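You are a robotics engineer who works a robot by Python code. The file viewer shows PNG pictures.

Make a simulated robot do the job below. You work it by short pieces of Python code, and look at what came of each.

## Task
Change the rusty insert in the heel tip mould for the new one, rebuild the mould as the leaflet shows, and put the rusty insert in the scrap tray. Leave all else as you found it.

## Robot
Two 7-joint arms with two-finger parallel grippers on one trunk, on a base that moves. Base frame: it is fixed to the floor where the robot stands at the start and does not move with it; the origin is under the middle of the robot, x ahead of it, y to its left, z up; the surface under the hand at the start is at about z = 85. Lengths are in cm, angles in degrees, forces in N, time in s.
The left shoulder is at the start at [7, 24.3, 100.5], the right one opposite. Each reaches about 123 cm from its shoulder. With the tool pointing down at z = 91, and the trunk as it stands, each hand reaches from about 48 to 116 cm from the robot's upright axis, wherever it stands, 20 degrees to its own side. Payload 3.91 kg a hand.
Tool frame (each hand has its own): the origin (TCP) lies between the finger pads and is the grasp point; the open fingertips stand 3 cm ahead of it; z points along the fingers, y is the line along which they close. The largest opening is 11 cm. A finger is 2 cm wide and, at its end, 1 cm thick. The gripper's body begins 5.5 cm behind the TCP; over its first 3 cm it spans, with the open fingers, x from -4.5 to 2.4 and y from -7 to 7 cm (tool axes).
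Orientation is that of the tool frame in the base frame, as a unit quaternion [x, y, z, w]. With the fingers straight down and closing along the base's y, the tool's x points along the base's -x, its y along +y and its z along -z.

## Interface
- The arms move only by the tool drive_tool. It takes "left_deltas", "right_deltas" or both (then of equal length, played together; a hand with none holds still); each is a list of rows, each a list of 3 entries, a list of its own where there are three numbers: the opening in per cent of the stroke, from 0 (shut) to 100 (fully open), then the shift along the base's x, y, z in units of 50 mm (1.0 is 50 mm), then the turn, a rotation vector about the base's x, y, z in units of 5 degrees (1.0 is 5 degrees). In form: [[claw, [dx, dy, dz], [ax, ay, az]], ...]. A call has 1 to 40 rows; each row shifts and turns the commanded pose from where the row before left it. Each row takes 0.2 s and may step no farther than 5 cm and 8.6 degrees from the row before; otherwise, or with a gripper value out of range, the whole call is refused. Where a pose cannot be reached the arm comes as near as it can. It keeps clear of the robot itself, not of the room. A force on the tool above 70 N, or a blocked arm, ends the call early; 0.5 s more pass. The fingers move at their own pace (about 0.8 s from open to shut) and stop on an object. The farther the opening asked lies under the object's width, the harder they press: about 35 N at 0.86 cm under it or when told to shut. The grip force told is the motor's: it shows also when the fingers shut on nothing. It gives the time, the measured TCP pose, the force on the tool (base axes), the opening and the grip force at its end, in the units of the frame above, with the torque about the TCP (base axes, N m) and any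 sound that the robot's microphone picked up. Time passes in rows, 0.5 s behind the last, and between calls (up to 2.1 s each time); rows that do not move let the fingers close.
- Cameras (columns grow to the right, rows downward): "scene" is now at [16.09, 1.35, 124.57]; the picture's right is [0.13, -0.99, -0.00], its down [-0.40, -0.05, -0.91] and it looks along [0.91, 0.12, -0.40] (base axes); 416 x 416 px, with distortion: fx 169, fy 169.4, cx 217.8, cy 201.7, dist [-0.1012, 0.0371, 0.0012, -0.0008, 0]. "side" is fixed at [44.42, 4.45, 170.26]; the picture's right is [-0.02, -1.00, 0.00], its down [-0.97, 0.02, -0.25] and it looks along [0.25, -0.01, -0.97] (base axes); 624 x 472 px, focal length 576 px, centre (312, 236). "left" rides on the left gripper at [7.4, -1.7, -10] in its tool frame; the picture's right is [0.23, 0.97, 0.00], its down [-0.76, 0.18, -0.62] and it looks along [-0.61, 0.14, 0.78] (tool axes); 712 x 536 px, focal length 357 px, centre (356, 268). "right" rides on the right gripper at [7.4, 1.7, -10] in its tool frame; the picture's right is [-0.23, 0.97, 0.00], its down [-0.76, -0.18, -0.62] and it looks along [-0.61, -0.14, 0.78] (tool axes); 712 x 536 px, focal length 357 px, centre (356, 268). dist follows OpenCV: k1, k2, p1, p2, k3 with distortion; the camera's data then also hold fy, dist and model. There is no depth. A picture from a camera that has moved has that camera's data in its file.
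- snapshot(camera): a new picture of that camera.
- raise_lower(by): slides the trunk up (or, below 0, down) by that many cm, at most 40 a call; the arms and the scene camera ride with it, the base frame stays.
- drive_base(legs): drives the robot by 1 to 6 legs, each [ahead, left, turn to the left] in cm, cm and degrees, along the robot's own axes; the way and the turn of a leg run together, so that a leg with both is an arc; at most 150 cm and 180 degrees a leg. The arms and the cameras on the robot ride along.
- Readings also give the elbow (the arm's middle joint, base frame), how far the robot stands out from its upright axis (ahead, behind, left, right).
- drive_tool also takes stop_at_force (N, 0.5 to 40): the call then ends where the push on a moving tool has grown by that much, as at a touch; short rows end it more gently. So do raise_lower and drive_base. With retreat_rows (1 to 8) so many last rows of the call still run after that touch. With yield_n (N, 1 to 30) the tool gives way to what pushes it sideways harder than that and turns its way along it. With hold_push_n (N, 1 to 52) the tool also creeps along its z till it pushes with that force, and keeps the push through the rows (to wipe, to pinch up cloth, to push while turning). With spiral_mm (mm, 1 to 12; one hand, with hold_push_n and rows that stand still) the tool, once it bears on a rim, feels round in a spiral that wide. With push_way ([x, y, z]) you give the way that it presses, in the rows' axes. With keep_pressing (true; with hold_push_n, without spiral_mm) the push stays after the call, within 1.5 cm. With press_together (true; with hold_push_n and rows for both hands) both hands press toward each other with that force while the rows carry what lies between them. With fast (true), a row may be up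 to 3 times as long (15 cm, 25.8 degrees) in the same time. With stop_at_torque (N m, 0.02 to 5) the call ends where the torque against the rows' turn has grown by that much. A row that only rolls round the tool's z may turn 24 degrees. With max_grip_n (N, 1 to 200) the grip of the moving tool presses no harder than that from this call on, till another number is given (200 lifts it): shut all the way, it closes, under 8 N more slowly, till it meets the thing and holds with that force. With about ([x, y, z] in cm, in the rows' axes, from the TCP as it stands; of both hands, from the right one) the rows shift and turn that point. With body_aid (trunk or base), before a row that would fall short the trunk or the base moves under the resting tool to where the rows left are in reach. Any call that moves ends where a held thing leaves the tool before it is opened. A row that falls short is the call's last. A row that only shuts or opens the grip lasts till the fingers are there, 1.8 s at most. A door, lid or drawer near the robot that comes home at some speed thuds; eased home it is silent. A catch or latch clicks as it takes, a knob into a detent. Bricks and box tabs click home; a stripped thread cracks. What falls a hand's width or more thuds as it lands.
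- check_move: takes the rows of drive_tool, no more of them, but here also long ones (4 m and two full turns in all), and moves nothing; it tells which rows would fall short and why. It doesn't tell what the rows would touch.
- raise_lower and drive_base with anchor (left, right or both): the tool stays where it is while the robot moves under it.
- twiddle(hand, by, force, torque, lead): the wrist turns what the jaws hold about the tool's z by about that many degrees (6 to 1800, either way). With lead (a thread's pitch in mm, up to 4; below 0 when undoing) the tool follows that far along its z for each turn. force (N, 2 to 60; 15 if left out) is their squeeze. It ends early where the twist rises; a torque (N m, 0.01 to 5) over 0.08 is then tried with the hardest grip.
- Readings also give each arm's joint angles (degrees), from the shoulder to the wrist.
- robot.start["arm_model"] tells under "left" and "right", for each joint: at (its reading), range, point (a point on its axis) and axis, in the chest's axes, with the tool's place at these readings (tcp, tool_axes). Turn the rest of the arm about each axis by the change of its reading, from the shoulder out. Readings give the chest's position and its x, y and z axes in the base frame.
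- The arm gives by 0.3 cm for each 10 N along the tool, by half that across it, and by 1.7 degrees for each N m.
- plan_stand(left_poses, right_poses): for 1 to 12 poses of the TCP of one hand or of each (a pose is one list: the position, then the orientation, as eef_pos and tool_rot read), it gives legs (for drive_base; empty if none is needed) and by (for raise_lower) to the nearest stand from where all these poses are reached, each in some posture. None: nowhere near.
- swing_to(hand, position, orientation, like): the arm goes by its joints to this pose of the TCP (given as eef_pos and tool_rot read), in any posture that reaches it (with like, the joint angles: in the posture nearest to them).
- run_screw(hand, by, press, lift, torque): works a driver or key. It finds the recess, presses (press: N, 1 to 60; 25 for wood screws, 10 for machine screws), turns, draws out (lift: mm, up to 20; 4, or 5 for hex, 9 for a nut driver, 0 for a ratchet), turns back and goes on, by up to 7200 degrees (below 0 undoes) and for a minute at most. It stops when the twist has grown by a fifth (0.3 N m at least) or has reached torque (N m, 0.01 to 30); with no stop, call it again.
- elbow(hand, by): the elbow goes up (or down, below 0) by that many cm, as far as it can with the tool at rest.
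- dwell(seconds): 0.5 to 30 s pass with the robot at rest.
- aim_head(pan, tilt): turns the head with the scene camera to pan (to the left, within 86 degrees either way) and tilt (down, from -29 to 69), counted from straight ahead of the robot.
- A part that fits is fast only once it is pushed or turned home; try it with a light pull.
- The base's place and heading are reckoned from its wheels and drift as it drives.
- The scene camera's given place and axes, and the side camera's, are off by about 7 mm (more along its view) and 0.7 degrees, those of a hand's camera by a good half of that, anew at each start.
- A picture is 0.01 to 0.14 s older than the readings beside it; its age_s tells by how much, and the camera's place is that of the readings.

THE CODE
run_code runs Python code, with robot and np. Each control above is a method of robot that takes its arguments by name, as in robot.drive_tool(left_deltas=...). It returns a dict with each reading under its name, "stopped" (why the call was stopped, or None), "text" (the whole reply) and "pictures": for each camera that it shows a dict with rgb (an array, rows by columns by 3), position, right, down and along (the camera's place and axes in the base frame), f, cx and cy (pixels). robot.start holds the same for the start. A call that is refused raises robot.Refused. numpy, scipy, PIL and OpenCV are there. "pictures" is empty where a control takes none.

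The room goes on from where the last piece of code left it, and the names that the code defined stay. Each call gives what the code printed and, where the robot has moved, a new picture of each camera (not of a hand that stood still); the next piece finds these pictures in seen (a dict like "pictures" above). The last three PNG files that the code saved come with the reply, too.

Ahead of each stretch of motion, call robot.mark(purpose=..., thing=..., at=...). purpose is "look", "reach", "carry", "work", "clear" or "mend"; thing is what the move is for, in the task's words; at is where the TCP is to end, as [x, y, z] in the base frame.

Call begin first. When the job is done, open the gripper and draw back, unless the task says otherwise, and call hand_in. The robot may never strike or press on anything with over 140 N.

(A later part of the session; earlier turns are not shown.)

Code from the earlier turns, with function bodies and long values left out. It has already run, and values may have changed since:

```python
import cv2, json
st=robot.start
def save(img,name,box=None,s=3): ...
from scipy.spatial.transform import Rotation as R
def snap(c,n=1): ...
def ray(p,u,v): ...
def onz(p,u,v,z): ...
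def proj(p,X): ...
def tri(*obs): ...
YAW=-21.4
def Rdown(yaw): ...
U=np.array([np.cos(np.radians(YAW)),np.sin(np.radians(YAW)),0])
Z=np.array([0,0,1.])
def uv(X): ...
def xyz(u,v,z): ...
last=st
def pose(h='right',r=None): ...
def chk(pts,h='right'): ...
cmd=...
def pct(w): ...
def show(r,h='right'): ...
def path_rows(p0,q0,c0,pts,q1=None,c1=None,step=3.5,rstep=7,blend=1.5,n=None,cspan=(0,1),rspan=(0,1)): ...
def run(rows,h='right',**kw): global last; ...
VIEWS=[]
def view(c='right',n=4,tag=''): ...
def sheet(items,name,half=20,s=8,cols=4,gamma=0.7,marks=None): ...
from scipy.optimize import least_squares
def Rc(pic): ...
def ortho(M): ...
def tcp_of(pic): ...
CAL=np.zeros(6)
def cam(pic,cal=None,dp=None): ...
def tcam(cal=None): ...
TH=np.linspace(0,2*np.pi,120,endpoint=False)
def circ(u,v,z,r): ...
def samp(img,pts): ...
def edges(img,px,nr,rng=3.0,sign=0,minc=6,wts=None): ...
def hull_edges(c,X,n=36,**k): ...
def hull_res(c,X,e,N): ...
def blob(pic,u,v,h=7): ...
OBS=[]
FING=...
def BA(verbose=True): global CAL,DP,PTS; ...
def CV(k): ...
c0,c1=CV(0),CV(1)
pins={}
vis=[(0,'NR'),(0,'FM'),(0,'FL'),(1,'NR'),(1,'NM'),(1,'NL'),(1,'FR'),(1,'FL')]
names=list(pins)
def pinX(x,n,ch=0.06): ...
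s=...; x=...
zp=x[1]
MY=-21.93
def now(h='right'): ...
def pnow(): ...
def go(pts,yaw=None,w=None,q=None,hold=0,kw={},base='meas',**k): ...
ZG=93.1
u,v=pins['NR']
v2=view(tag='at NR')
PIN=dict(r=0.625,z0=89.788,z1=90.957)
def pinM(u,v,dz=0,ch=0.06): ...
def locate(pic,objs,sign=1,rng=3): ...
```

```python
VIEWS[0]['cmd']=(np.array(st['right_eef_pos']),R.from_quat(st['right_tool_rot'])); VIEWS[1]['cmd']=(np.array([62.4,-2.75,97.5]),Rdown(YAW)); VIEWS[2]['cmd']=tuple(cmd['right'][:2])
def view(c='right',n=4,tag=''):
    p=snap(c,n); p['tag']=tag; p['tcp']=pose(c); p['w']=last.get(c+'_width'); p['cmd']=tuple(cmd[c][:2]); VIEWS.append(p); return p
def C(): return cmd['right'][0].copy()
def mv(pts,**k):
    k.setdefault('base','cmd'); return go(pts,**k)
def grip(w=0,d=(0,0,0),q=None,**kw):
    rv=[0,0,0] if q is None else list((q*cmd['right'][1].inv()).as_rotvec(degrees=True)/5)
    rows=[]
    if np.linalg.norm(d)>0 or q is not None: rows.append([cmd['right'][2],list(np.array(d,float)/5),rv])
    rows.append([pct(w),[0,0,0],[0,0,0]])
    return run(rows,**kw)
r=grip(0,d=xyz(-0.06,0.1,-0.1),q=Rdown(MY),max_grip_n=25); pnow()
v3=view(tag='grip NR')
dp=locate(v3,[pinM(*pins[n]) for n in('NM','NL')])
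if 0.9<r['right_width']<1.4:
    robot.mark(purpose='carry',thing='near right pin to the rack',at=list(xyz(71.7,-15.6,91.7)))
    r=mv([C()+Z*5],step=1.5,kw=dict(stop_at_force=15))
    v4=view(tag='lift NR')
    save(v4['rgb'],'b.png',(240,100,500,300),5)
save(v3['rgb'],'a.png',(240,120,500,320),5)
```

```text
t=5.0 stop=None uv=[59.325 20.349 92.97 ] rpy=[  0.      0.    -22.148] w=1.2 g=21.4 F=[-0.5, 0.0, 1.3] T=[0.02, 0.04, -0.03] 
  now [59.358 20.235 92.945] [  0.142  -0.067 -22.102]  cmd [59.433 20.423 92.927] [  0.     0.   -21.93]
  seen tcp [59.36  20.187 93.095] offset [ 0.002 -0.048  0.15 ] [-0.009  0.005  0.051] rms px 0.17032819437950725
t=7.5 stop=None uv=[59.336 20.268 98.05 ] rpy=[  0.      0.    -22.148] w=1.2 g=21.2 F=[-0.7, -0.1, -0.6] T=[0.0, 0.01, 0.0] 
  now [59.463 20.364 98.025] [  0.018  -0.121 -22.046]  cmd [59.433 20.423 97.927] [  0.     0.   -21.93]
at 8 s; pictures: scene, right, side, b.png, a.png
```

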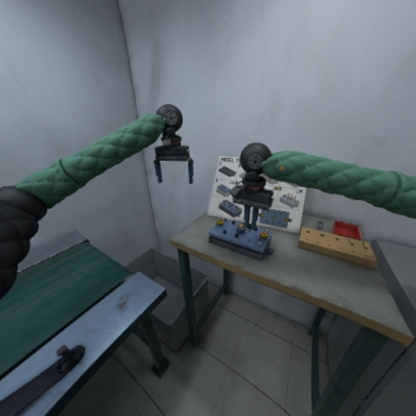

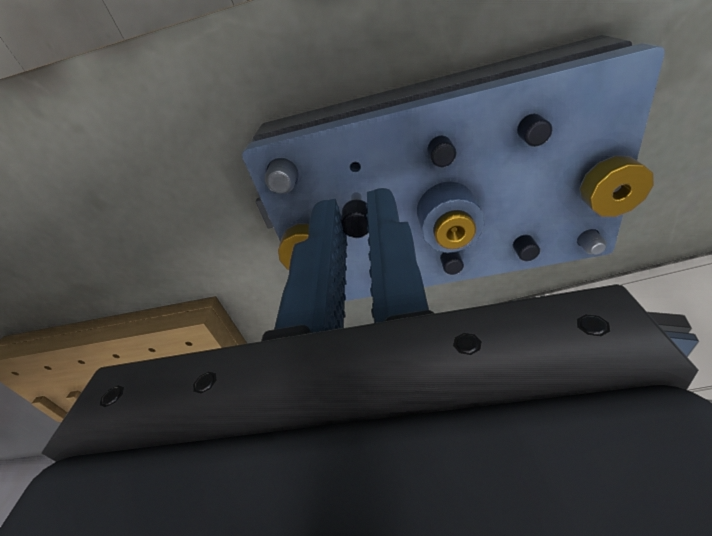

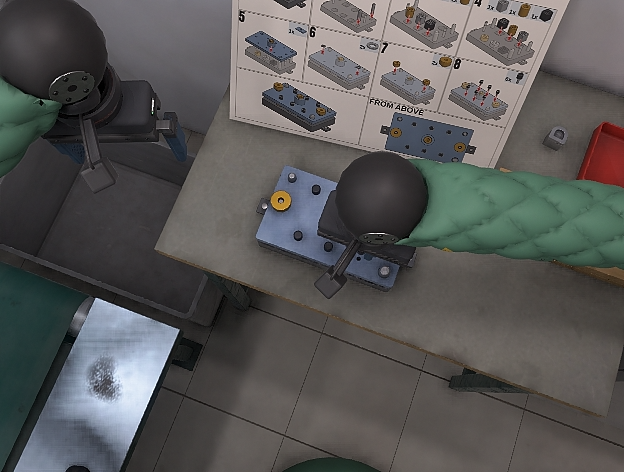

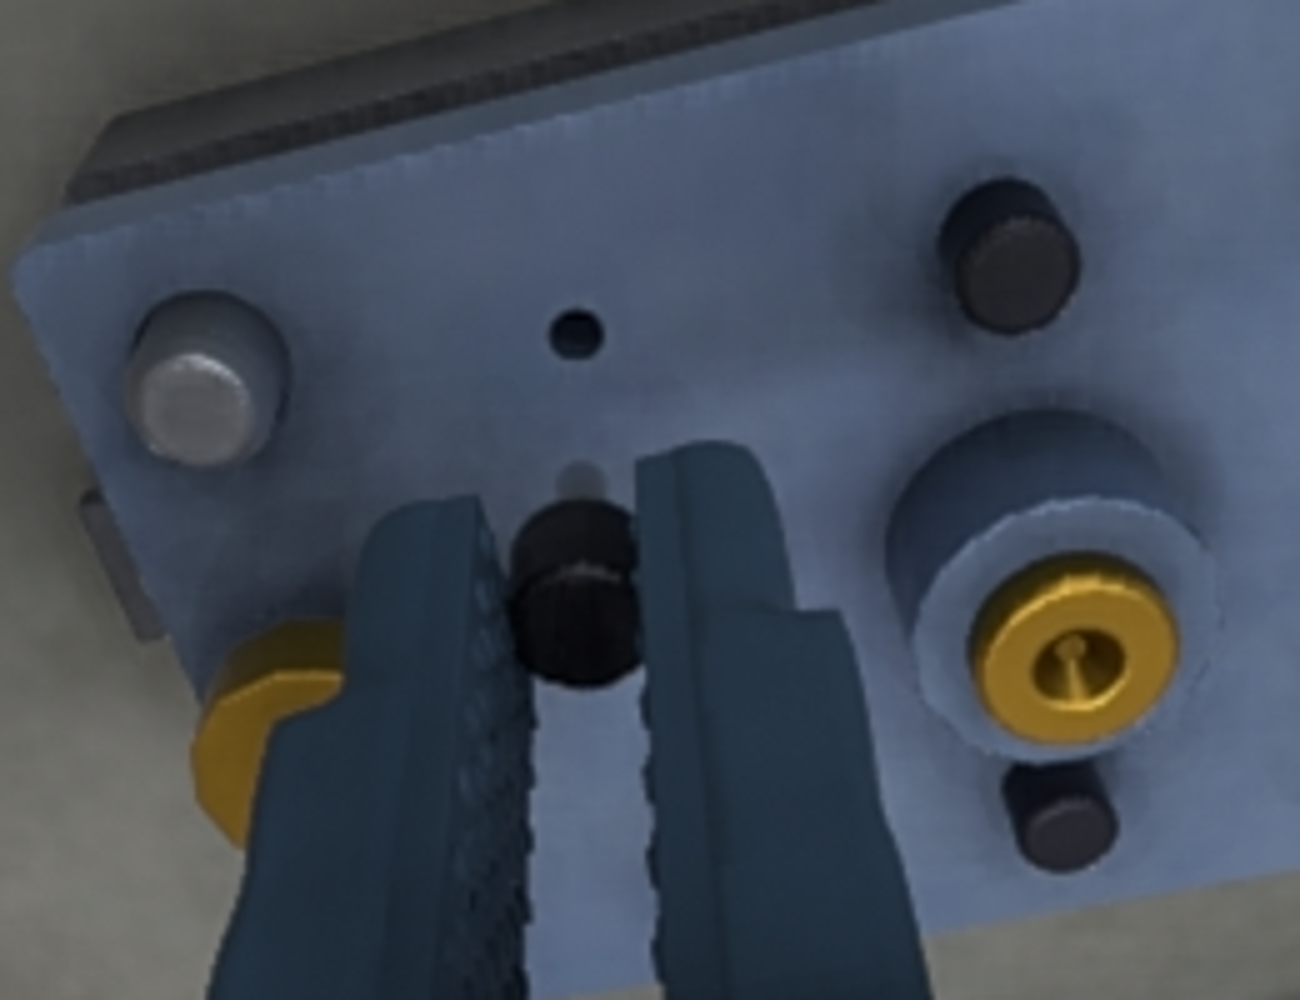

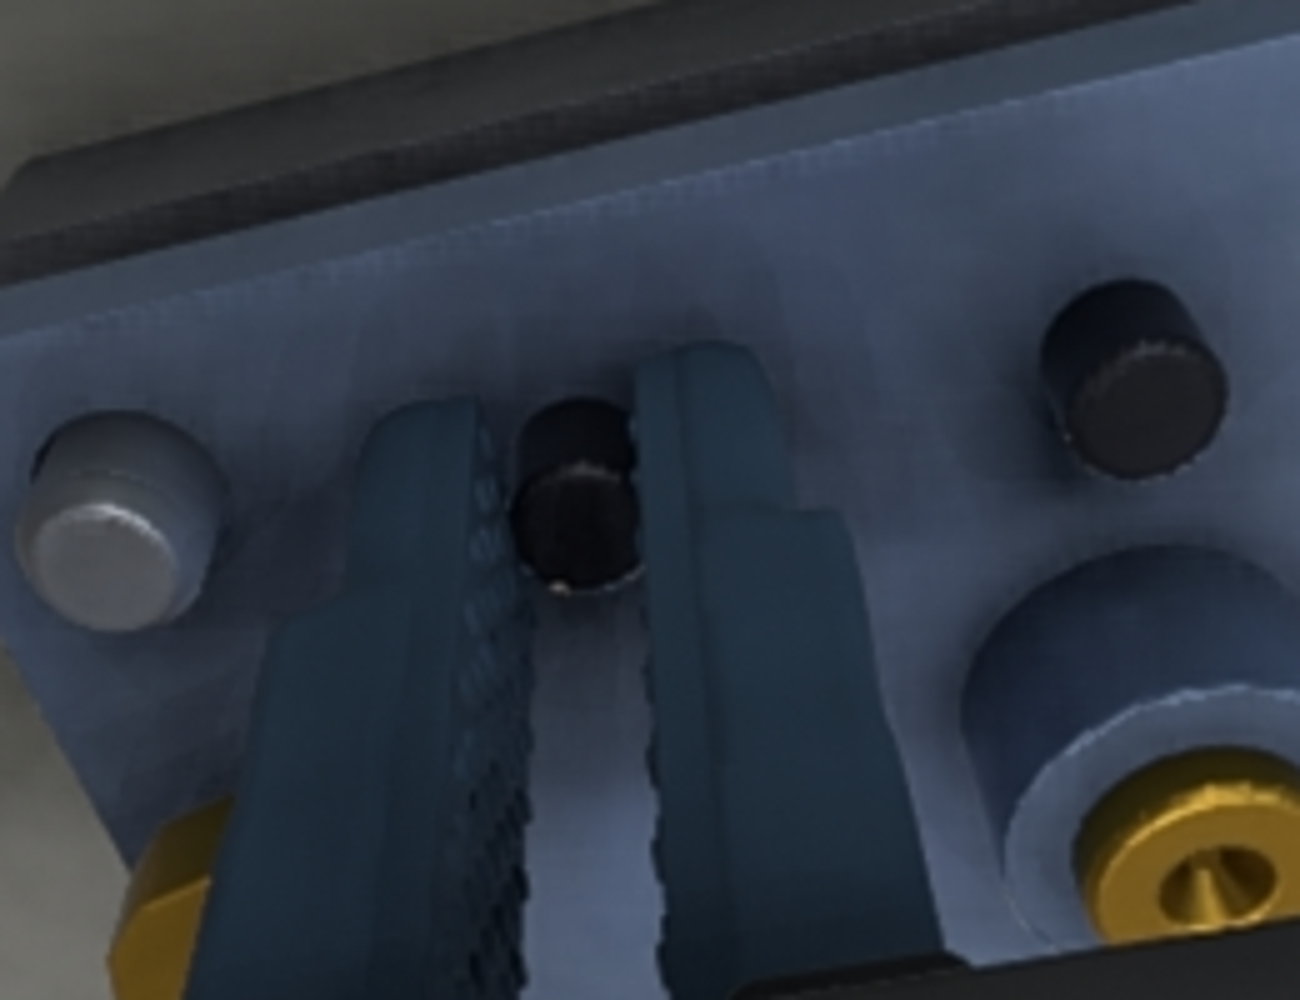

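```python
dp4=locate(v4,[pinM(*pins[n]) for n in('NM','NL','FL')])
c4=cam(v4,None,dp4)
print('hole',uv(onz(c4,*blob(v4,355.4,167,8),89.8)))
tc=tcam()
o,d=ray(tc,356.2,192.2); 
for xx in (0.1,0.15,0.2,0.25): print(xx,o+d*(xx-o[0])/d[0])
def tcirc(x,y,z,r): return np.array([x,y,z])+r*np.stack([np.cos(TH),np.sin(TH),0*TH],1)
def held_pin(pic,zb=3.3):
    c=dict(tcam()); c['rgb']=pic['rgb']
    def M(x): 
        r_=PIN['r']; h=PIN['z1']-PIN['z0']; ch=.06
        return np.r_[tcirc(x[0],x[1],x[2]-ch,r_),tcirc(x[0],x[1],x[2]-h+ch,r_),tcirc(x[0],x[1],x[2]-h,r_-ch),tcirc(x[0],x[1],x[2],r_-ch)]
    x=np.array([0,0,zb])
    for it in range(3):
        e,N=hull_edges(c,M(x),n=72,sign=1,minc=4); k=(np.abs(N[:,1])>0.72); e,N=e[k],N[k]
        s=least_squares(lambda x:np.r_[hull_res(c,M(x),e,N)/.3,(x[2]-zb)/.03],x,loss='soft_l1'); x=s.x
    print('  held pin (tool x,y,z of head base)',x,len(e),.3*np.sqrt(np.mean(s.fun**2))); return x
held_pin(v4); held_pin(v3)
holes={i:PTS[f'h{i}'][:2].copy() for i in range(6)}; ZR=88.376
u,v=holes[0]
robot.mark(purpose='carry',thing='near right pin to the rack',at=list(xyz(u,v,91.7)))
r=mv([C()+Z*0.8,xyz(u,v,98.8),xyz(u+.05,v+.15,95.0)],blend=3)
v5=view(tag='over h0')
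save(v5['rgb'],'a.png',(240,100,500,300),5)
```

```text
seen tcp [59.377 20.257 98.018] offset [-0.086 -0.107 -0.007] [0.005 0.008 0.016] rms px 0.11895569730601907
hole [59.395 20.216 89.8  ]
0.1 [0.1   0.024 4.955]
0.15 [0.15  0.036 4.852]
0.2 [0.2   0.048 4.748]
0.25 [0.25  0.06  4.645]
  held pin (tool x,y,z of head base) [-0.035  0.001  3.339] 34 0.15342804956659403
  held pin (tool x,y,z of head base) [-0.047 -0.007  3.375] 34 0.38810730557847134
t=10.9 stop=None uv=[71.909  2.243 95.11 ] rpy=[  0.113   0.022 -22.148] w=1.2 g=21.2 F=[-0.5, -0.6, -0.4] T=[0.01, 0.0, 0.0] 
  now [71.994  2.257 95.085] [  0.121  -0.068 -22.147]  cmd [71.916  2.438 95.   ] [  0.     0.   -21.93]
at 11 s; pictures: scene, right, side, a.png
```

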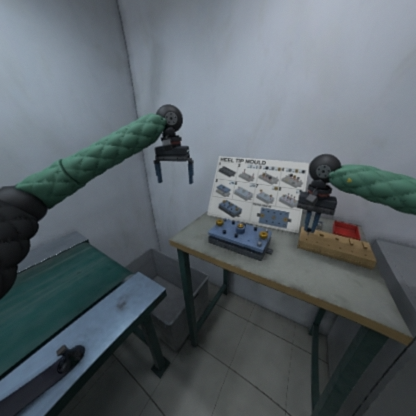

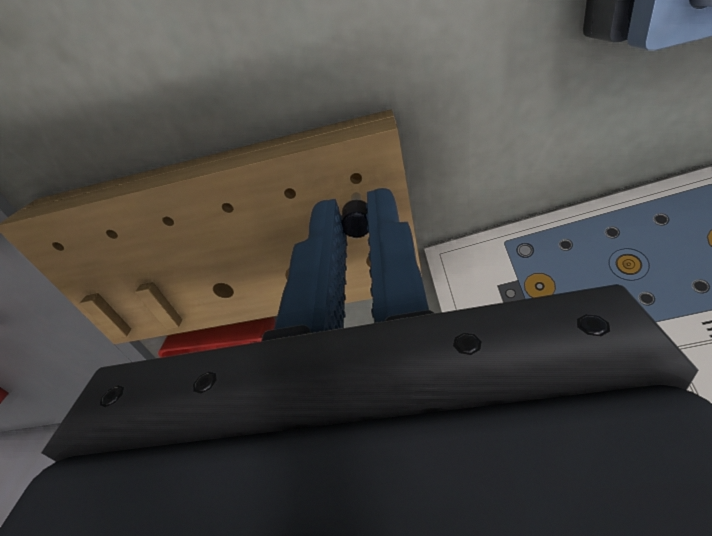

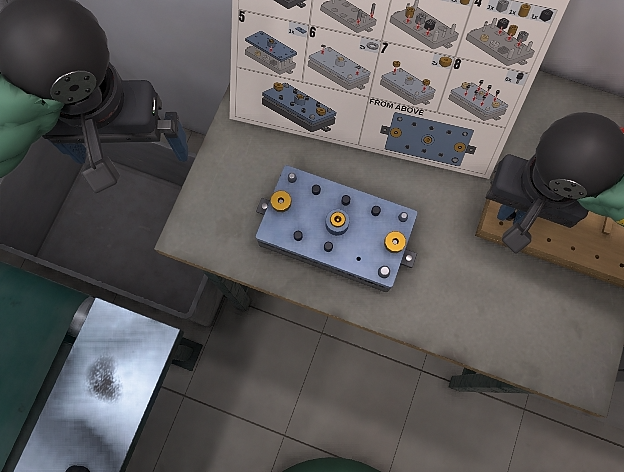

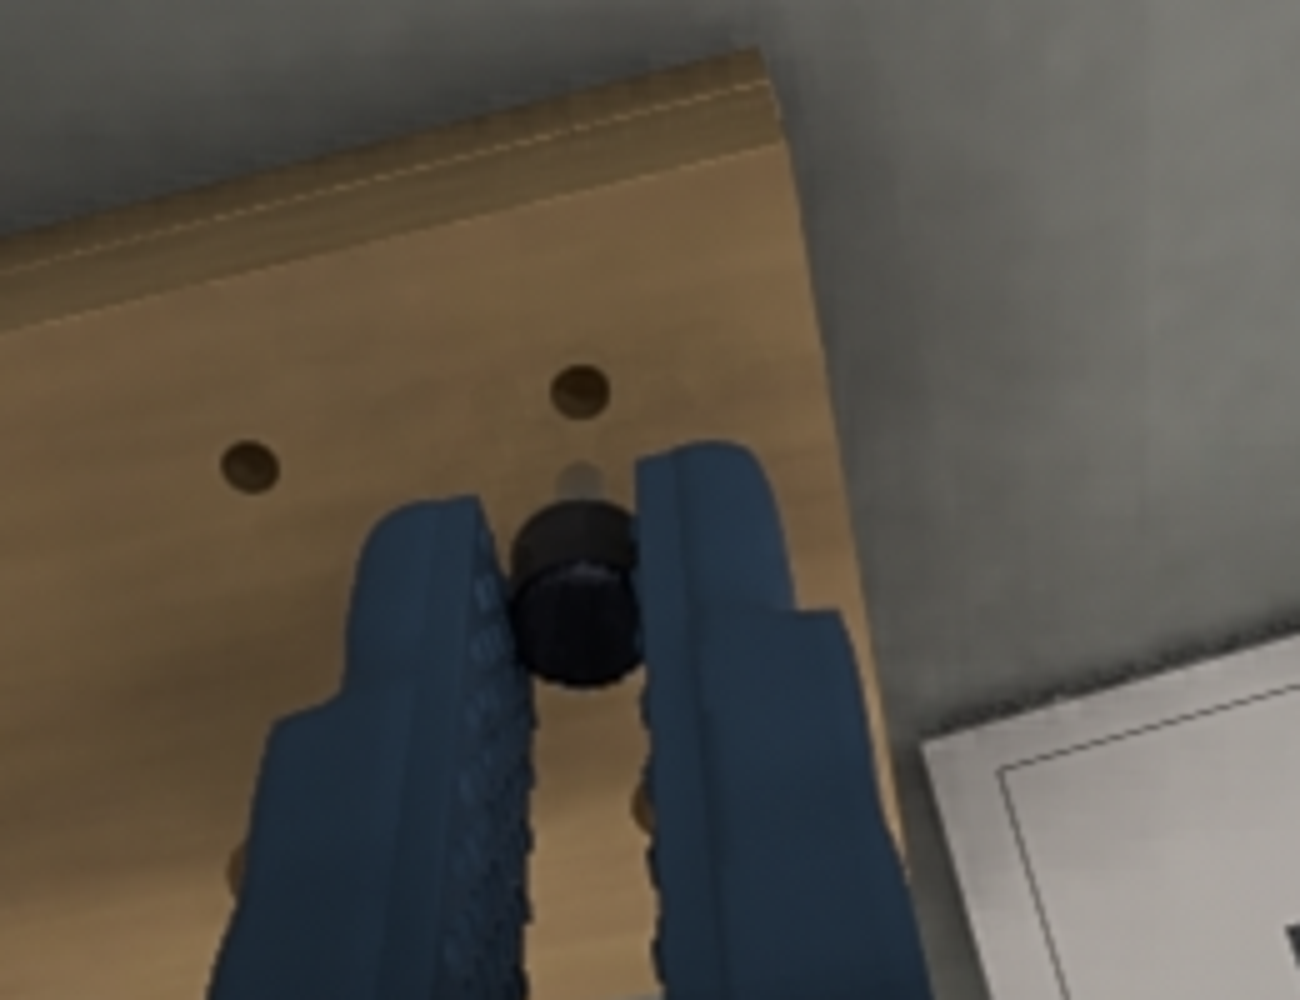

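```python
_tcp_cam=tcp_of
Mpos=np.array([7.42,1.68,-10.0])
def tcp_of(pic):
    t,q=_tcp_cam(pic)
    if pic.get('tcp') is not None: t=0.5*(t+pic['tcp'][0])
    return t,q
def add_pins(k,names,dp=None):
    pic=VIEWS[k]
    if dp is None: dp=locate(pic,[pinM(*pins[n]) for n in names])
    c=cam(pic,None,dp)
    for n in names:
        x=np.array(pins[n])
        for it in range(2):
            e,N=hull_edges(c,pinM(*x),sign=1); x=least_squares(lambda x:hull_res(c,pinM(*x),e,N),x,loss='soft_l1',f_scale=.3).x
        OBS.append((k,n,proj(c,xyz(*x,90.373)),.15))
def add_holes(k,idx):
    c=cam(VIEWS[k])
    for i in idx:
        px=proj(c,xyz(*holes[i],ZR)); px=blob(VIEWS[k],*px,9); OBS.append((k,f'h{i}',blob(VIEWS[k],*px,9),.15))
OBS=[o for o in OBS if o[1] not in pins]
add_pins(0,['NR','FM','FL']); add_pins(1,['NR','NM','NL','FR','FL']); add_pins(2,['NR','NM','NL']); add_pins(3,['NM','NL']); add_pins(4,['NM','NL','FL'])
add_holes(5,range(6))
c=cam(v4)
for i in range(6):
    px=proj(c,xyz(*holes[i],ZR)); OBS.append((4,f'h{i}',blob(v4,*px,5),.25))
def BA(verbose=True,sp=0.06):
    global CAL,PTS,DP
    names=sorted({o[1] for o in OBS if sum(b[1]==o[1] for b in OBS)>1}); obs=[o for o in OBS if o[1] in names]
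    vi=sorted({o[0] for o in obs})
    X0=np.array([tri(*[(cam(VIEWS[o[0]]),*o[2]) for o in obs if o[1]==n])[0] for n in names])
    def f(x):
        cal=x[:6]; a,zt,dw=x[6:9]; dp=x[9:9+6*len(vi)].reshape(-1,6); X=x[9+6*len(vi):].reshape(-1,3)
        cs={k:cam(VIEWS[k],cal,dp[i]) for i,k in enumerate(vi)}
        res=[(proj(cs[o[0]],X[names.index(o[1])])-o[2])/o[3] for o in obs]
        tc=tcam(cal)
        res+=[(proj(tc,[s*a,y+np.sign(y)*dw,zt])-px)/.5 for px,s,y in FING]
        res+=[cal[:3]/.3,cal[3:]/.4,[(a-1)/.1,(zt-3)/.1,dw/.05],(dp/np.array([sp]*3+[.07]*3)).ravel()]
        hz=[X[i,2] for i,n in enumerate(names) if n[0]=='h' and len(n)==2]; res.append((hz-np.mean(hz))/.01)
        hz=[X[i,2] for i,n in enumerate(names) if n in('NR','NM','NL','FR','FM','FL')]; res.append((hz-np.mean(hz))/.01)
        return np.concatenate(res)
    s=least_squares(f,np.r_[CAL,1,3,0,np.zeros(6*len(vi)),X0.ravel()],loss='soft_l1',f_scale=2)
    x=s.x; CAL=x[:6]; Cv=np.linalg.inv(s.jac.T@s.jac); sg=np.sqrt(np.diag(Cv))
    DP={k:x[9+6*i:15+6*i] for i,k in enumerate(vi)}
    PTS={n:uv(X) for n,X in zip(names,x[9+6*len(vi):].reshape(-1,3))}
    if verbose:
        print('cal',CAL,'+-',sg[:6],'finger',x[6:9],'rms',np.sqrt(np.mean(s.fun**2)))
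        for k in vi: print(k,DP[k],'true-cmd',uv(tcp_of(VIEWS[k])[0]+DP[k][:3]-VIEWS[k]['cmd'][0]))
        for n in names: print(n,PTS[n])
BA()
hp=held_pin(v5)
t,q=tcp_of(v5); t=t+DP[5][:3]; q=R.from_rotvec(DP[5][3:],degrees=True)*q
print('tip',uv(t+q.apply([hp[0],hp[1],4.9])),'hole',PTS['h0'])
```

```text
seen tcp [ 63.93    3.907 102.909] offset [-0.04  -0.005 -0.027] [-0.02   0.026 -0.05 ] rms px 0.12822777477082856
  seen tcp [58.996 20.074 97.598] offset [ 0.078 -0.065 -0.028] [-0.003 -0.015  0.065] rms px 0.1383492389883997
  seen tcp [59.44  20.084 93.222] offset [-0.023 -0.1    0.106] [-0.028  0.017  0.12 ] rms px 0.27998761004599987
  seen tcp [59.339 20.167 93.095] offset [ 0.008 -0.115  0.138] [-0.01   0.005  0.051] rms px 0.1714536875825906
  seen tcp [59.356 20.237 98.018] offset [-0.033 -0.069 -0.019] [0.005 0.008 0.015] rms px 0.11704793024308176
cal [ 0.079  0.078 -0.422  0.243 -0.133  0.287] +- [0.047 0.032 0.117 0.136 0.104 0.086] finger [0.944 3.038 0.077] rms 0.41547012546848827
0 [-0.022 -0.049 -0.018 -0.007  0.013 -0.063] true-cmd [-0.017 -0.08  -0.002]
1 [ 0.095  0.006 -0.043 -0.031 -0.02   0.046] true-cmd [-0.098 -0.029  0.083]
2 [-0.012  0.011  0.04  -0.017  0.008  0.062] true-cmd [-0.045 -0.134  0.129]
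3 [ 0.013 -0.014  0.068  0.007 -0.004  0.011] true-cmd [-0.085 -0.149  0.099]
4 [-0.01   0.036 -0.037  0.034  0.008 -0.043] true-cmd [-0.067 -0.087  0.074]
5 [-0.047  0.008 -0.004 -0.006  0.01   0.015] true-cmd [-0.021 -0.208  0.094]
FL [66.927 29.397 90.206]
NL [59.536 29.473 90.204]
NM [59.486 24.878 90.204]
NR [59.433 20.272 90.202]
bigD [58.75  16.277 90.758]
h0 [71.967  2.231 88.213]
h1 [71.931 -1.373 88.211]
h2 [71.898 -4.978 88.21 ]
h3 [71.857 -8.58  88.212]
h4 [ 71.824 -12.187  88.212]
h5 [ 71.782 -15.79   88.213]
sprue [63.198 24.83  92.455]
  held pin (tool x,y,z of head base) [-0.057 -0.004  3.375] 34 0.20510467015689193
tip [71.957  2.235 90.194] hole [71.967  2.231 88.213]
at 11 s; pictures: none, as the robot has not moved
```

```python
def update_model():
    global ZR
    for n in pins:
        if n in PTS: pins[n]=PTS[n][:2].copy()
    a=(pins['NL']-pins['NR']); 
    pins['FM']=pins['FL']-a/2; pins['FR']=pins['FL']-a
    for i in range(6): holes[i]=PTS[f'h{i}'][:2].copy()
    ZR=np.mean([PTS[f'h{i}'][2] for i in range(6)])
    zm=PTS['NL'][2]; PIN.update(r=0.629,z0=zm-.588,z1=zm+.588)
update_model(); print(pins,ZR,PIN)
def down(steps,dxy=(0,0,0),force=4,**kw):
    c=cmd['right'][2]; rows=[[c,[0,0,-s/5],[0,0,0]] for s in steps]
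    rows[0][1][0]+=dxy[0]/5; rows[0][1][1]+=dxy[1]/5
    r=run(rows,stop_at_force=force,**kw); pnow(); return r
def ins_steps(gap,depth):
    # gap: tip above the mouth; depth: way after the mouth
    a=max(gap-0.25,0); n=max(1,int(np.ceil(a/0.5))); st_=[a/n]*n if a>0 else []
    rest=gap-a+depth; st_+= [0.2]*3; rest-=0.6
    n=max(1,int(np.ceil((rest-0.2)/0.4))); st_+=[(rest-0.2)/n]*n+[0.2]
    return st_
hp=held_pin(v5,3.41)
r=down(ins_steps(1.95,1.47),dxy=xyz(-0.02,0,0))
v6=view(tag='in h0'); save(v6['rgb'],'a.png',(240,100,500,300),5)
```

```text
{'NR': array([59.433, 20.272]), 'NM': array([59.486, 24.878]), 'NL': array([59.536, 29.473]), 'FR': array([66.823, 20.196]), 'FL': array([66.927, 29.397]), 'FM': array([66.875, 24.797])} 88.2119614776244 {'r': 0.629, 'z0': np.float64(89.61643175263602), 'z1': np.float64(90.792431752636)}
  held pin (tool x,y,z of head base) [-0.107 -0.016  3.466] 34 0.1858775791497186
t=13.4 stop=None uv=[71.786  2.366 91.78 ] rpy=[ -0.09   -0.135 -22.148] w=1.2 g=20.7 F=[-1.4, -2.6, 1.0] T=[-0.09, 0.03, 0.0] 
  now [71.931  2.385 91.664] [  0.111   0.023 -22.16 ]  cmd [71.896  2.438 91.58 ] [  0.     0.   -21.93]
at 13 s; pictures: scene, right, side, a.png
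```

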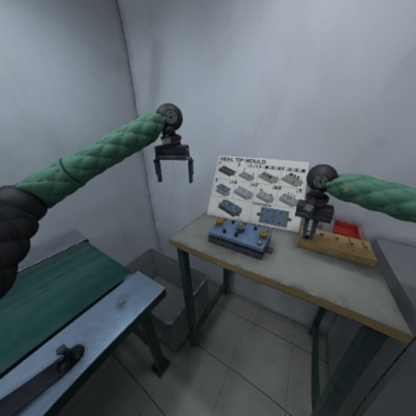

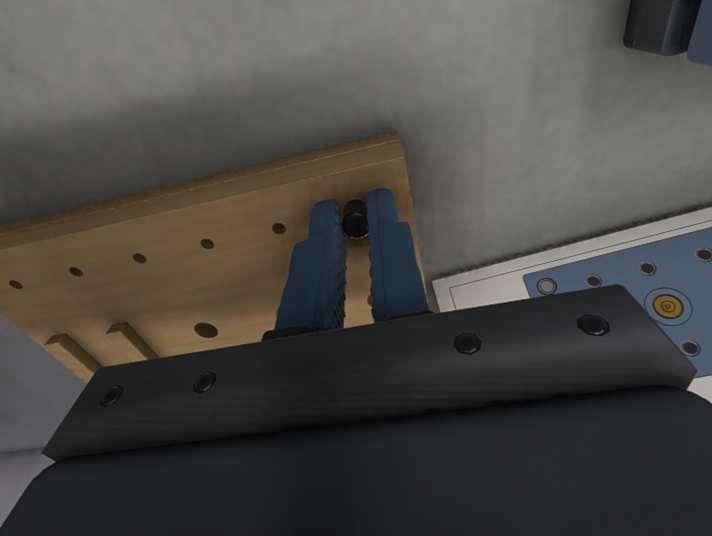

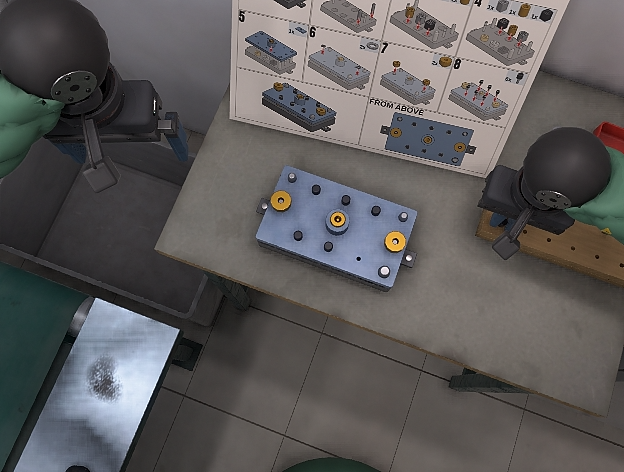

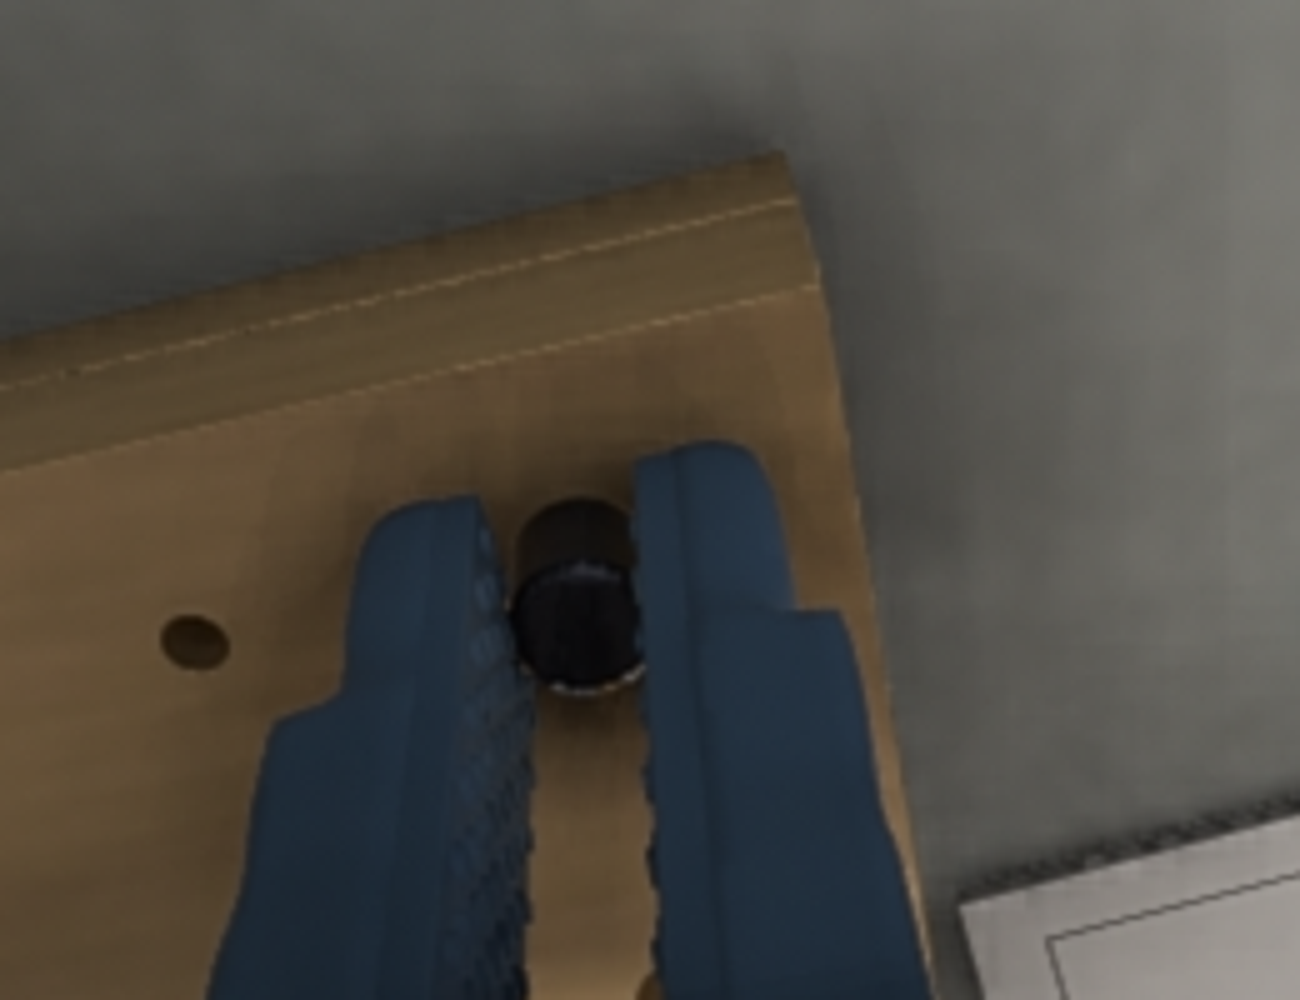

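```python
def loc(pic,pinl=(),holel=(),extra=(),sr=0.06,quiet=False):
    # pinl: list of (u,v,dz); holel: list of (u,v,z)
    dp=np.zeros(6)
    for it in range(4):
        c=cam(pic,None,dp)
        E=[(X,*hull_edges(c,X,sign=1,rng=4 if it==0 else 2.5)) for X in [pinM(*p) for p in pinl]+list(extra)]
        B=[(xyz(*h),blob(pic,*proj(c,xyz(*h)),9)) for h in holel]
        def f(d):
            c=cam(pic,None,d)
            return np.concatenate([hull_res(c,X,e,N)/.5 for X,e,N in E]+[(proj(c,X)-b)/.15 for X,b in B]+[d[:3]/.1,d[3:]/sr])
        s=least_squares(f,dp,loss='soft_l1'); dp=s.x
    t,q=tcp_of(pic); t=t+dp[:3]; q=R.from_rotvec(dp[3:],degrees=True)*q; pic['dp']=dp; pic['true']=(t,q)
    if not quiet: print('  seen tcp',uv(t),'dp',dp,'true-cmd',uv(t-pic['cmd'][0]),'rms',round(float(np.sqrt(np.mean(s.fun**2))),2))
    return t,q
loc(v6,holel=[(*holes[i],ZR) for i in range(1,6)])
add_holes(6,range(1,6))
OFF=xyz(-0.06,-0.11,0.09)   # true minus commanded
def free_vis(pic,X,margin=14):
    # is the point clear of the fingers and body in this picture?
    px=proj(cam(pic),X)
    if not(margin<px[0]<712-margin and margin<px[1]<536-margin): return False
    if px[1]>368-(px[0]-100)*0.158-margin: return False
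    w=pic['w']/2; tc=tcam()
    for s in(-1,1):
        pts=np.array([[x,s*(w+y),z] for x in(-1,1) for y,z in((0,3),(1,3),(1.6,.8),(0,-5),(2.2,-5))])
        H=cv2.convexHull(proj(tc,pts).astype(np.float32))
        if cv2.pointPolygonTest(H,(float(px[0]),float(px[1])),True)>-margin*0.8: return False
    return True
inmould=['NM','NL','FR','FM','FL']; inrack={0:'NR'}; HELD=[None]
def loc_mould(pic,plate_holes=True):
    pl=[(*pins[n],0) for n in inmould if free_vis(pic,xyz(*pins[n],90.2)) and n!=HELD[0]]
    hl=[(*pins[n],PIN['z0']+.03) for n in pins if n not in inmould and n!=HELD[0] and plate_holes and free_vis(pic,xyz(*pins[n],89.6),9) and n!='FM']
    print('  using',len(pl),'pins',len(hl),'holes'); return loc(pic,pl,hl)
def release(w=2.4):
    return run([[pct(w),[0,0,0],[0,0,0]]])
def reach_pin(n,zc=96.6):
    u,v=pins[n]; T=xyz(u,v,92.95)-OFF
    robot.mark(purpose='reach',thing=f'pin {n} of the mould',at=list(T))
    c=C(); r=mv([[c[0],c[1],zc],[T[0],T[1],zc],T+Z*1.0],blend=2.2,yaw=MY,w=2.4)
    return T
robot.mark(purpose='clear',thing='pin in the rack',at=list(C()+Z*3))
release()
T=reach_pin('NM'); p=view(tag='over NM'); t,q=loc_mould(p)
save(p['rgb'],'a.png',(140,60,600,330),3)
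```

```text
seen tcp [71.83   2.295 91.734] dp [-0.056 -0.065  0.012 -0.035  0.013  0.049] true-cmd [-0.065 -0.143  0.154] rms 0.4
t=14.2 stop=None uv=[71.809  2.418 91.72 ] rpy=[ -0.113  -0.022 -22.148] w=2.39 g=0.0 F=[-0.2, 0.3, 0.5] T=[0.03, 0.02, 0.01] {'left_mean force': [0.01, 0.22, -0.06], 'right_mean force': [0.2, -1.02, 0.18]}
t=17.8 stop=None uv=[59.644 24.824 93.91 ] rpy=[ -0.113  -0.022 -22.148] w=2.39 g=0.1 F=[0.6, -0.1, -0.1] T=[-0.02, -0.04, 0.0] 
  now [59.579 24.824 93.917] [ -0.008  -0.056 -22.128]  cmd [59.546 24.988 93.86 ] [  0.     0.   -21.93]
  using 2 pins 1 holes
  seen tcp [59.622 24.913 93.954] dp [ 0.042  0.079  0.04  -0.014  0.012 -0.004] true-cmd [ 0.076 -0.075  0.094] rms 0.41
at 18 s; pictures: scene, right, side, a.png
```

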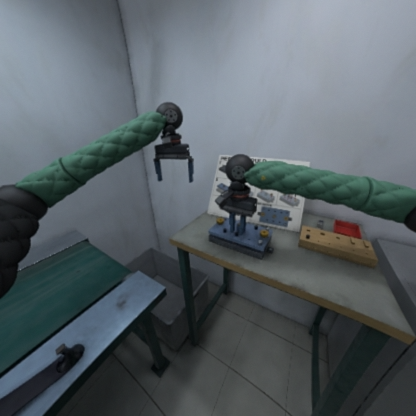

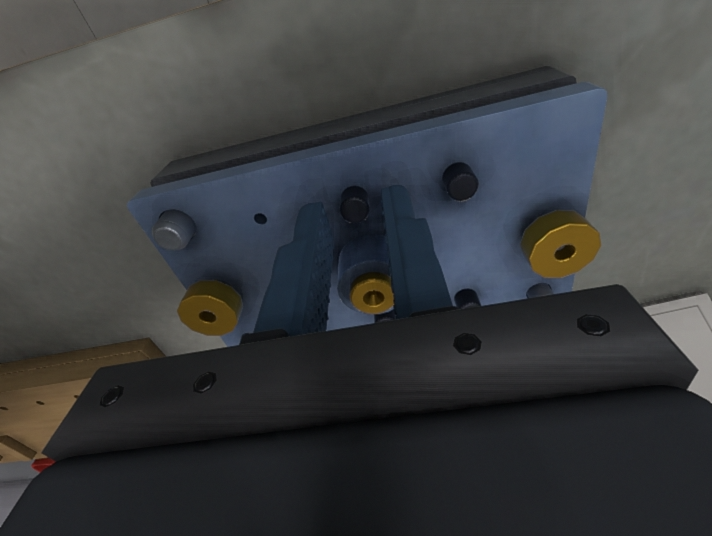

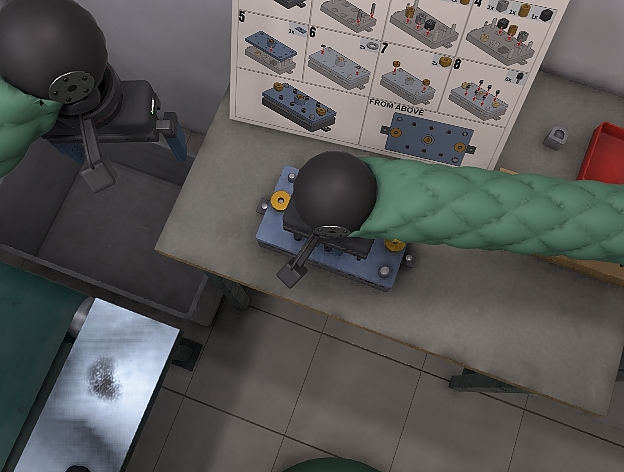

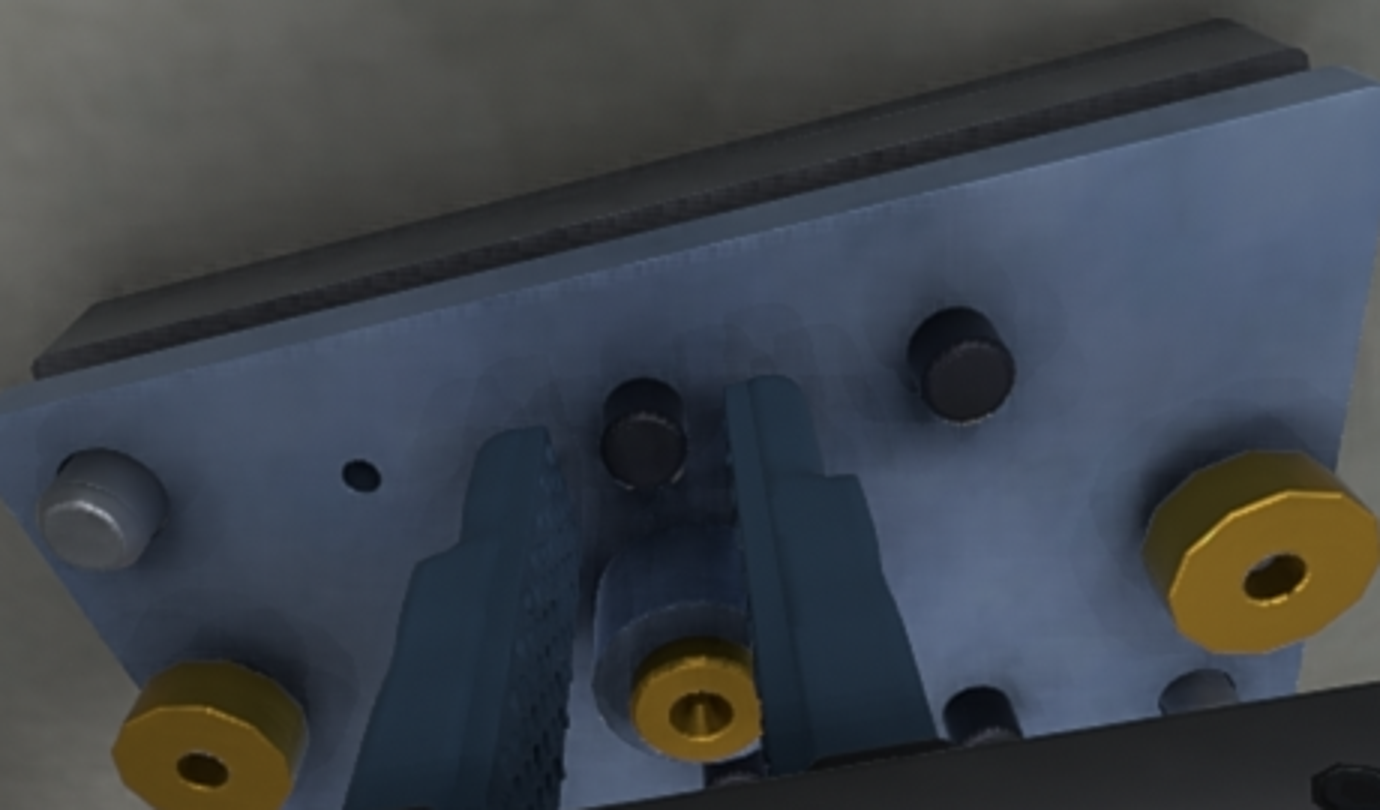

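```python
def take_pin(n,t,ztrue=92.92,target=None,src='mould'):
    u,v=pins[n] if target is None else target
    off=0.6*(t-C())+0.4*OFF
    T=xyz(u,v,ztrue)-off; d=T-C(); c=cmd['right'][2]
    rows=[[c,list(d*.6/5),[0,0,0]],[c,list(d*.4/5),[0,0,0]],[0,[0,0,0],[0,0,0]]]
    r=run(rows,max_grip_n=25); HELD[0]=n
    assert 1.0<r['right_width']<1.35, 'grip width'
    return r
def lift_carry(T,zc=98.0,zlift=2.2,yaw=MY):
    c=C()
    r=mv([c+Z*zlift],step=1.3,kw=dict(stop_at_force=15))
    assert not r['stopped']
    r=mv([[c[0],c[1],zc+.4],[T[0],T[1],zc+.4],T],blend=2.0,yaw=yaw)
    assert 1.0<r['right_width']<1.35
def loc_rack(pic,skip=()):
    pl=[(*holes[i],ZR-PIN['z0']-.03) for i in inrack if i not in skip and free_vis(pic,xyz(*holes[i],88.8))]
    hl=[(*holes[i],ZR) for i in holes if i not in inrack and i not in skip and free_vis(pic,xyz(*holes[i],ZR),9)]
    print('  using',len(pl),'pins',len(hl),'holes'); return loc(pic,pl,hl)
def to_rack(n,i):
    T=xyz(*holes[i],ZR+4.9+1.3)-OFF-U*0.05
    robot.mark(purpose='carry',thing=f'pin {n} to the rack',at=list(xyz(*holes[i],91.65)))
    lift_carry(T); inmould.remove(n)
    p=view(tag=f'over h{i}'); t,q=loc_rack(p); hp=held_pin(p,3.33)
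    tip=t+q.apply([hp[0],hp[1],4.85]); err=xyz(*holes[i],ZR)-tip; print('  tip',uv(tip),'hole',holes[i],'err',uv(err))
    return p,err
take_pin('NM',t)
p,err=to_rack('NM',1)
save(p['rgb'],'a.png',(240,100,500,300),5)
```

```text
t=19.6 stop=None uv=[59.533 24.781 92.93 ] rpy=[ -0.135   0.09  -22.148] w=1.17 g=21.4 F=[-0.6, 1.6, 1.6] T=[0.05, 0.03, -0.04] 
t=21.1 stop=None uv=[59.45  24.855 95.14 ] rpy=[ -0.247   0.068 -22.148] w=1.17 g=20.9 F=[0.6, -0.6, 0.9] T=[-0.02, 0.01, -0.01] 
  now [59.592 24.757 95.191] [ -0.237  -0.033 -22.049]  cmd [59.465 24.967 95.028] [  0.     0.   -21.93]
t=25.3 stop=None uv=[71.882 -1.194 94.48 ] rpy=[ -0.135   0.09  -22.148] w=1.17 g=21.2 F=[0.1, -0.2, 0.4] T=[-0.02, -0.01, -0.01] 
  now [71.958 -1.418 94.417] [ -0.165   0.136 -22.099]  cmd [71.941 -1.263 94.322] [  0.     0.   -21.93]
  using 1 pins 5 holes
  seen tcp [71.895 -1.384 94.429] dp [-0.052 -0.064 -0.02  -0.028  0.016 -0.099] true-cmd [-0.045 -0.121  0.107] rms 0.5
  held pin (tool x,y,z of head base) [ 0.053 -0.012  3.364] 34 0.5233316784295352
  tip [71.83  -1.413 89.579] hole [71.931 -1.373] err [ 0.1    0.039 -1.367]
at 25 s; pictures: scene, right, side, a.png
```

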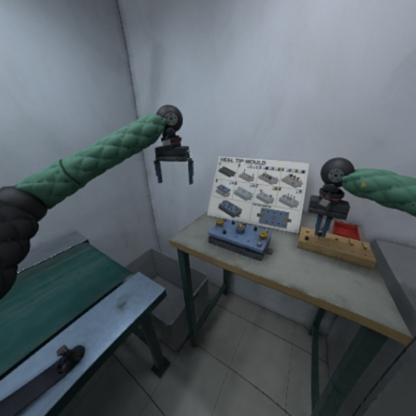

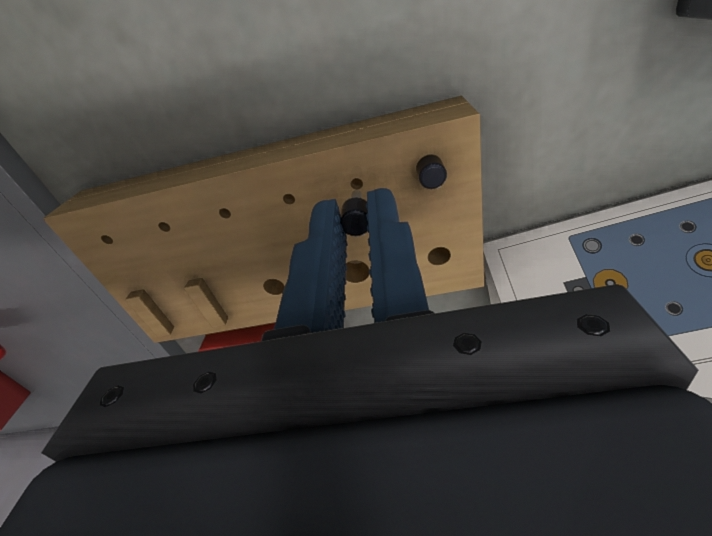

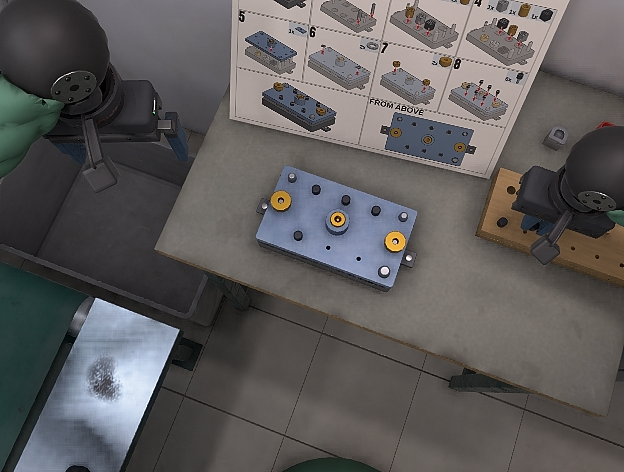

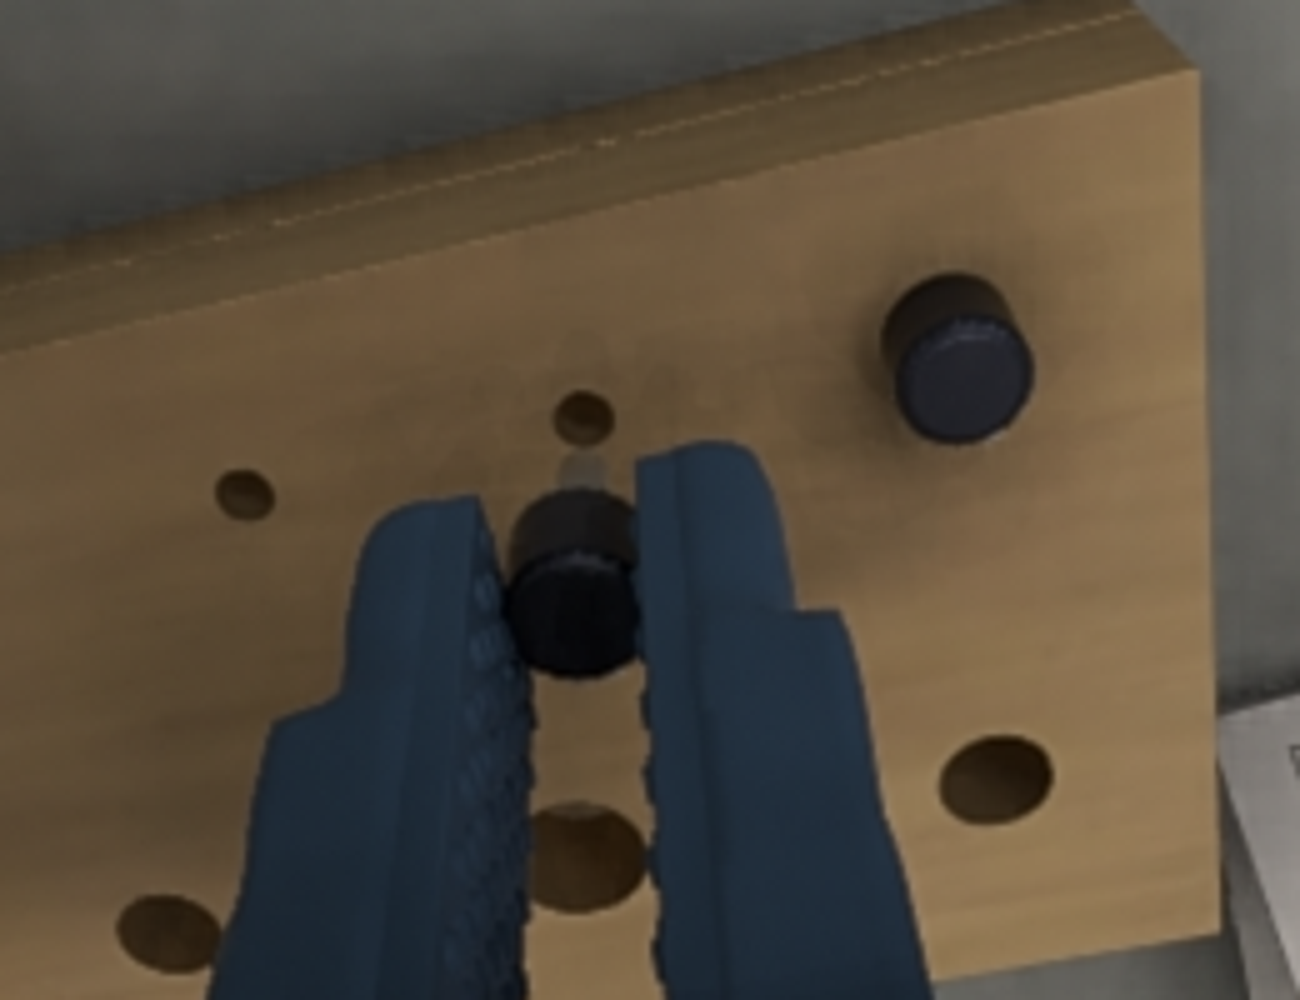

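```python
def put_pin(err,depth=1.42,scale=(0.9,0.5)):
    e=uv(err); r=down(ins_steps(-e[2],depth),dxy=xyz(e[0]*scale[0],e[1]*scale[1],0))
    assert not r['stopped'], 'stopped'
    assert abs(r['right_wrist_force'][2])<6
    return r
def let_go(n,i=None):
    robot.mark(purpose='clear',thing=f'pin {n}',at=list(C()+Z*3))
    release(); HELD[0]=None
    if i is not None: inrack[i]=n
def fetch(n,i):
    reach_pin(n); p=view(tag='over '+n); t,q=loc_mould(p)
    assert np.linalg.norm((t-C()-OFF))<0.3
    take_pin(n,t); return to_rack(n,i)
put_pin(err); let_go('NM',1)
p,err=fetch('NL',2)
save(p['rgb'],'a.png',(240,100,560,300),4)
```

```text
t=27.6 stop=None uv=[72.029 -1.158 91.73 ] rpy=[ -0.135   0.09  -22.148] w=1.17 g=21.1 F=[1.5, -0.4, -0.6] T=[-0.02, -0.03, 0.01] 
  now [71.93  -1.232 91.762] [ -0.102   0.162 -22.089]  cmd [72.031 -1.244 91.535] [  0.     0.   -21.93]
t=28.4 stop=None uv=[71.877 -1.347 91.61 ] rpy=[ -0.135   0.09  -22.148] w=2.37 g=0.0 F=[0.4, 0.8, 0.0] T=[0.02, 0.03, 0.0] {'left_mean force': [0.21, -0.08, 0.07], 'right_mean force': [0.55, 0.11, 0.31]}
t=32.7 stop=None uv=[59.511 29.412 93.91 ] rpy=[ -0.135   0.09  -22.148] w=2.37 g=0.1 F=[0.1, -0.4, -0.3] T=[-0.01, -0.02, -0.03] 
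  now [59.519 29.408 94.047] [ -0.077   0.12  -22.138]  cmd [59.596 29.583 93.86 ] [  0.     0.   -21.93]
  using 1 pins 2 holes
  seen tcp [59.572 29.465 94.008] dp [ 0.073  0.031  0.03  -0.004 -0.001  0.013] true-cmd [-0.024 -0.118  0.148] rms 0.38
t=34.3 stop=None uv=[59.64  29.441 93.03 ] rpy=[  0.022  -0.113 -22.035] w=1.18 g=21.3 F=[-0.4, -0.1, 0.7] T=[-0.03, 0.0, 0.05] 
t=35.6 stop=None uv=[59.592 29.562 95.1  ] rpy=[  0.022  -0.113 -22.035] w=1.18 g=20.7 F=[0.5, 0.3, -0.3] T=[0.03, -0.03, 0.0] 
  now [59.587 29.499 95.143] [  0.013  -0.257 -22.133]  cmd [59.575 29.588 94.995] [  0.     0.   -21.93]
t=40.3 stop=None uv=[71.889 -4.886 94.41 ] rpy=[ -0.044   0.225 -22.013] w=1.18 g=20.3 F=[-0.5, 0.5, -0.5] T=[-0.02, -0.01, 0.0] 
  now [71.918 -4.892 94.377] [ -0.078   0.194 -21.992]  cmd [71.908 -4.868 94.322] [  0.     0.   -21.93]
  using 2 pins 4 holes
  seen tcp [71.812 -4.961 94.36 ] dp [-0.112 -0.033 -0.034 -0.269  0.037 -0.242] true-cmd [-0.097 -0.093  0.038] rms 1.22
  held pin (tool x,y,z of head base) [ 0.014 -0.013  3.316] 34 0.1443705555920812
  tip [71.786 -5.003 89.51 ] hole [71.898 -4.978] err [ 0.112  0.024 -1.298]
at 40 s; pictures: scene, right, side, a.png
```

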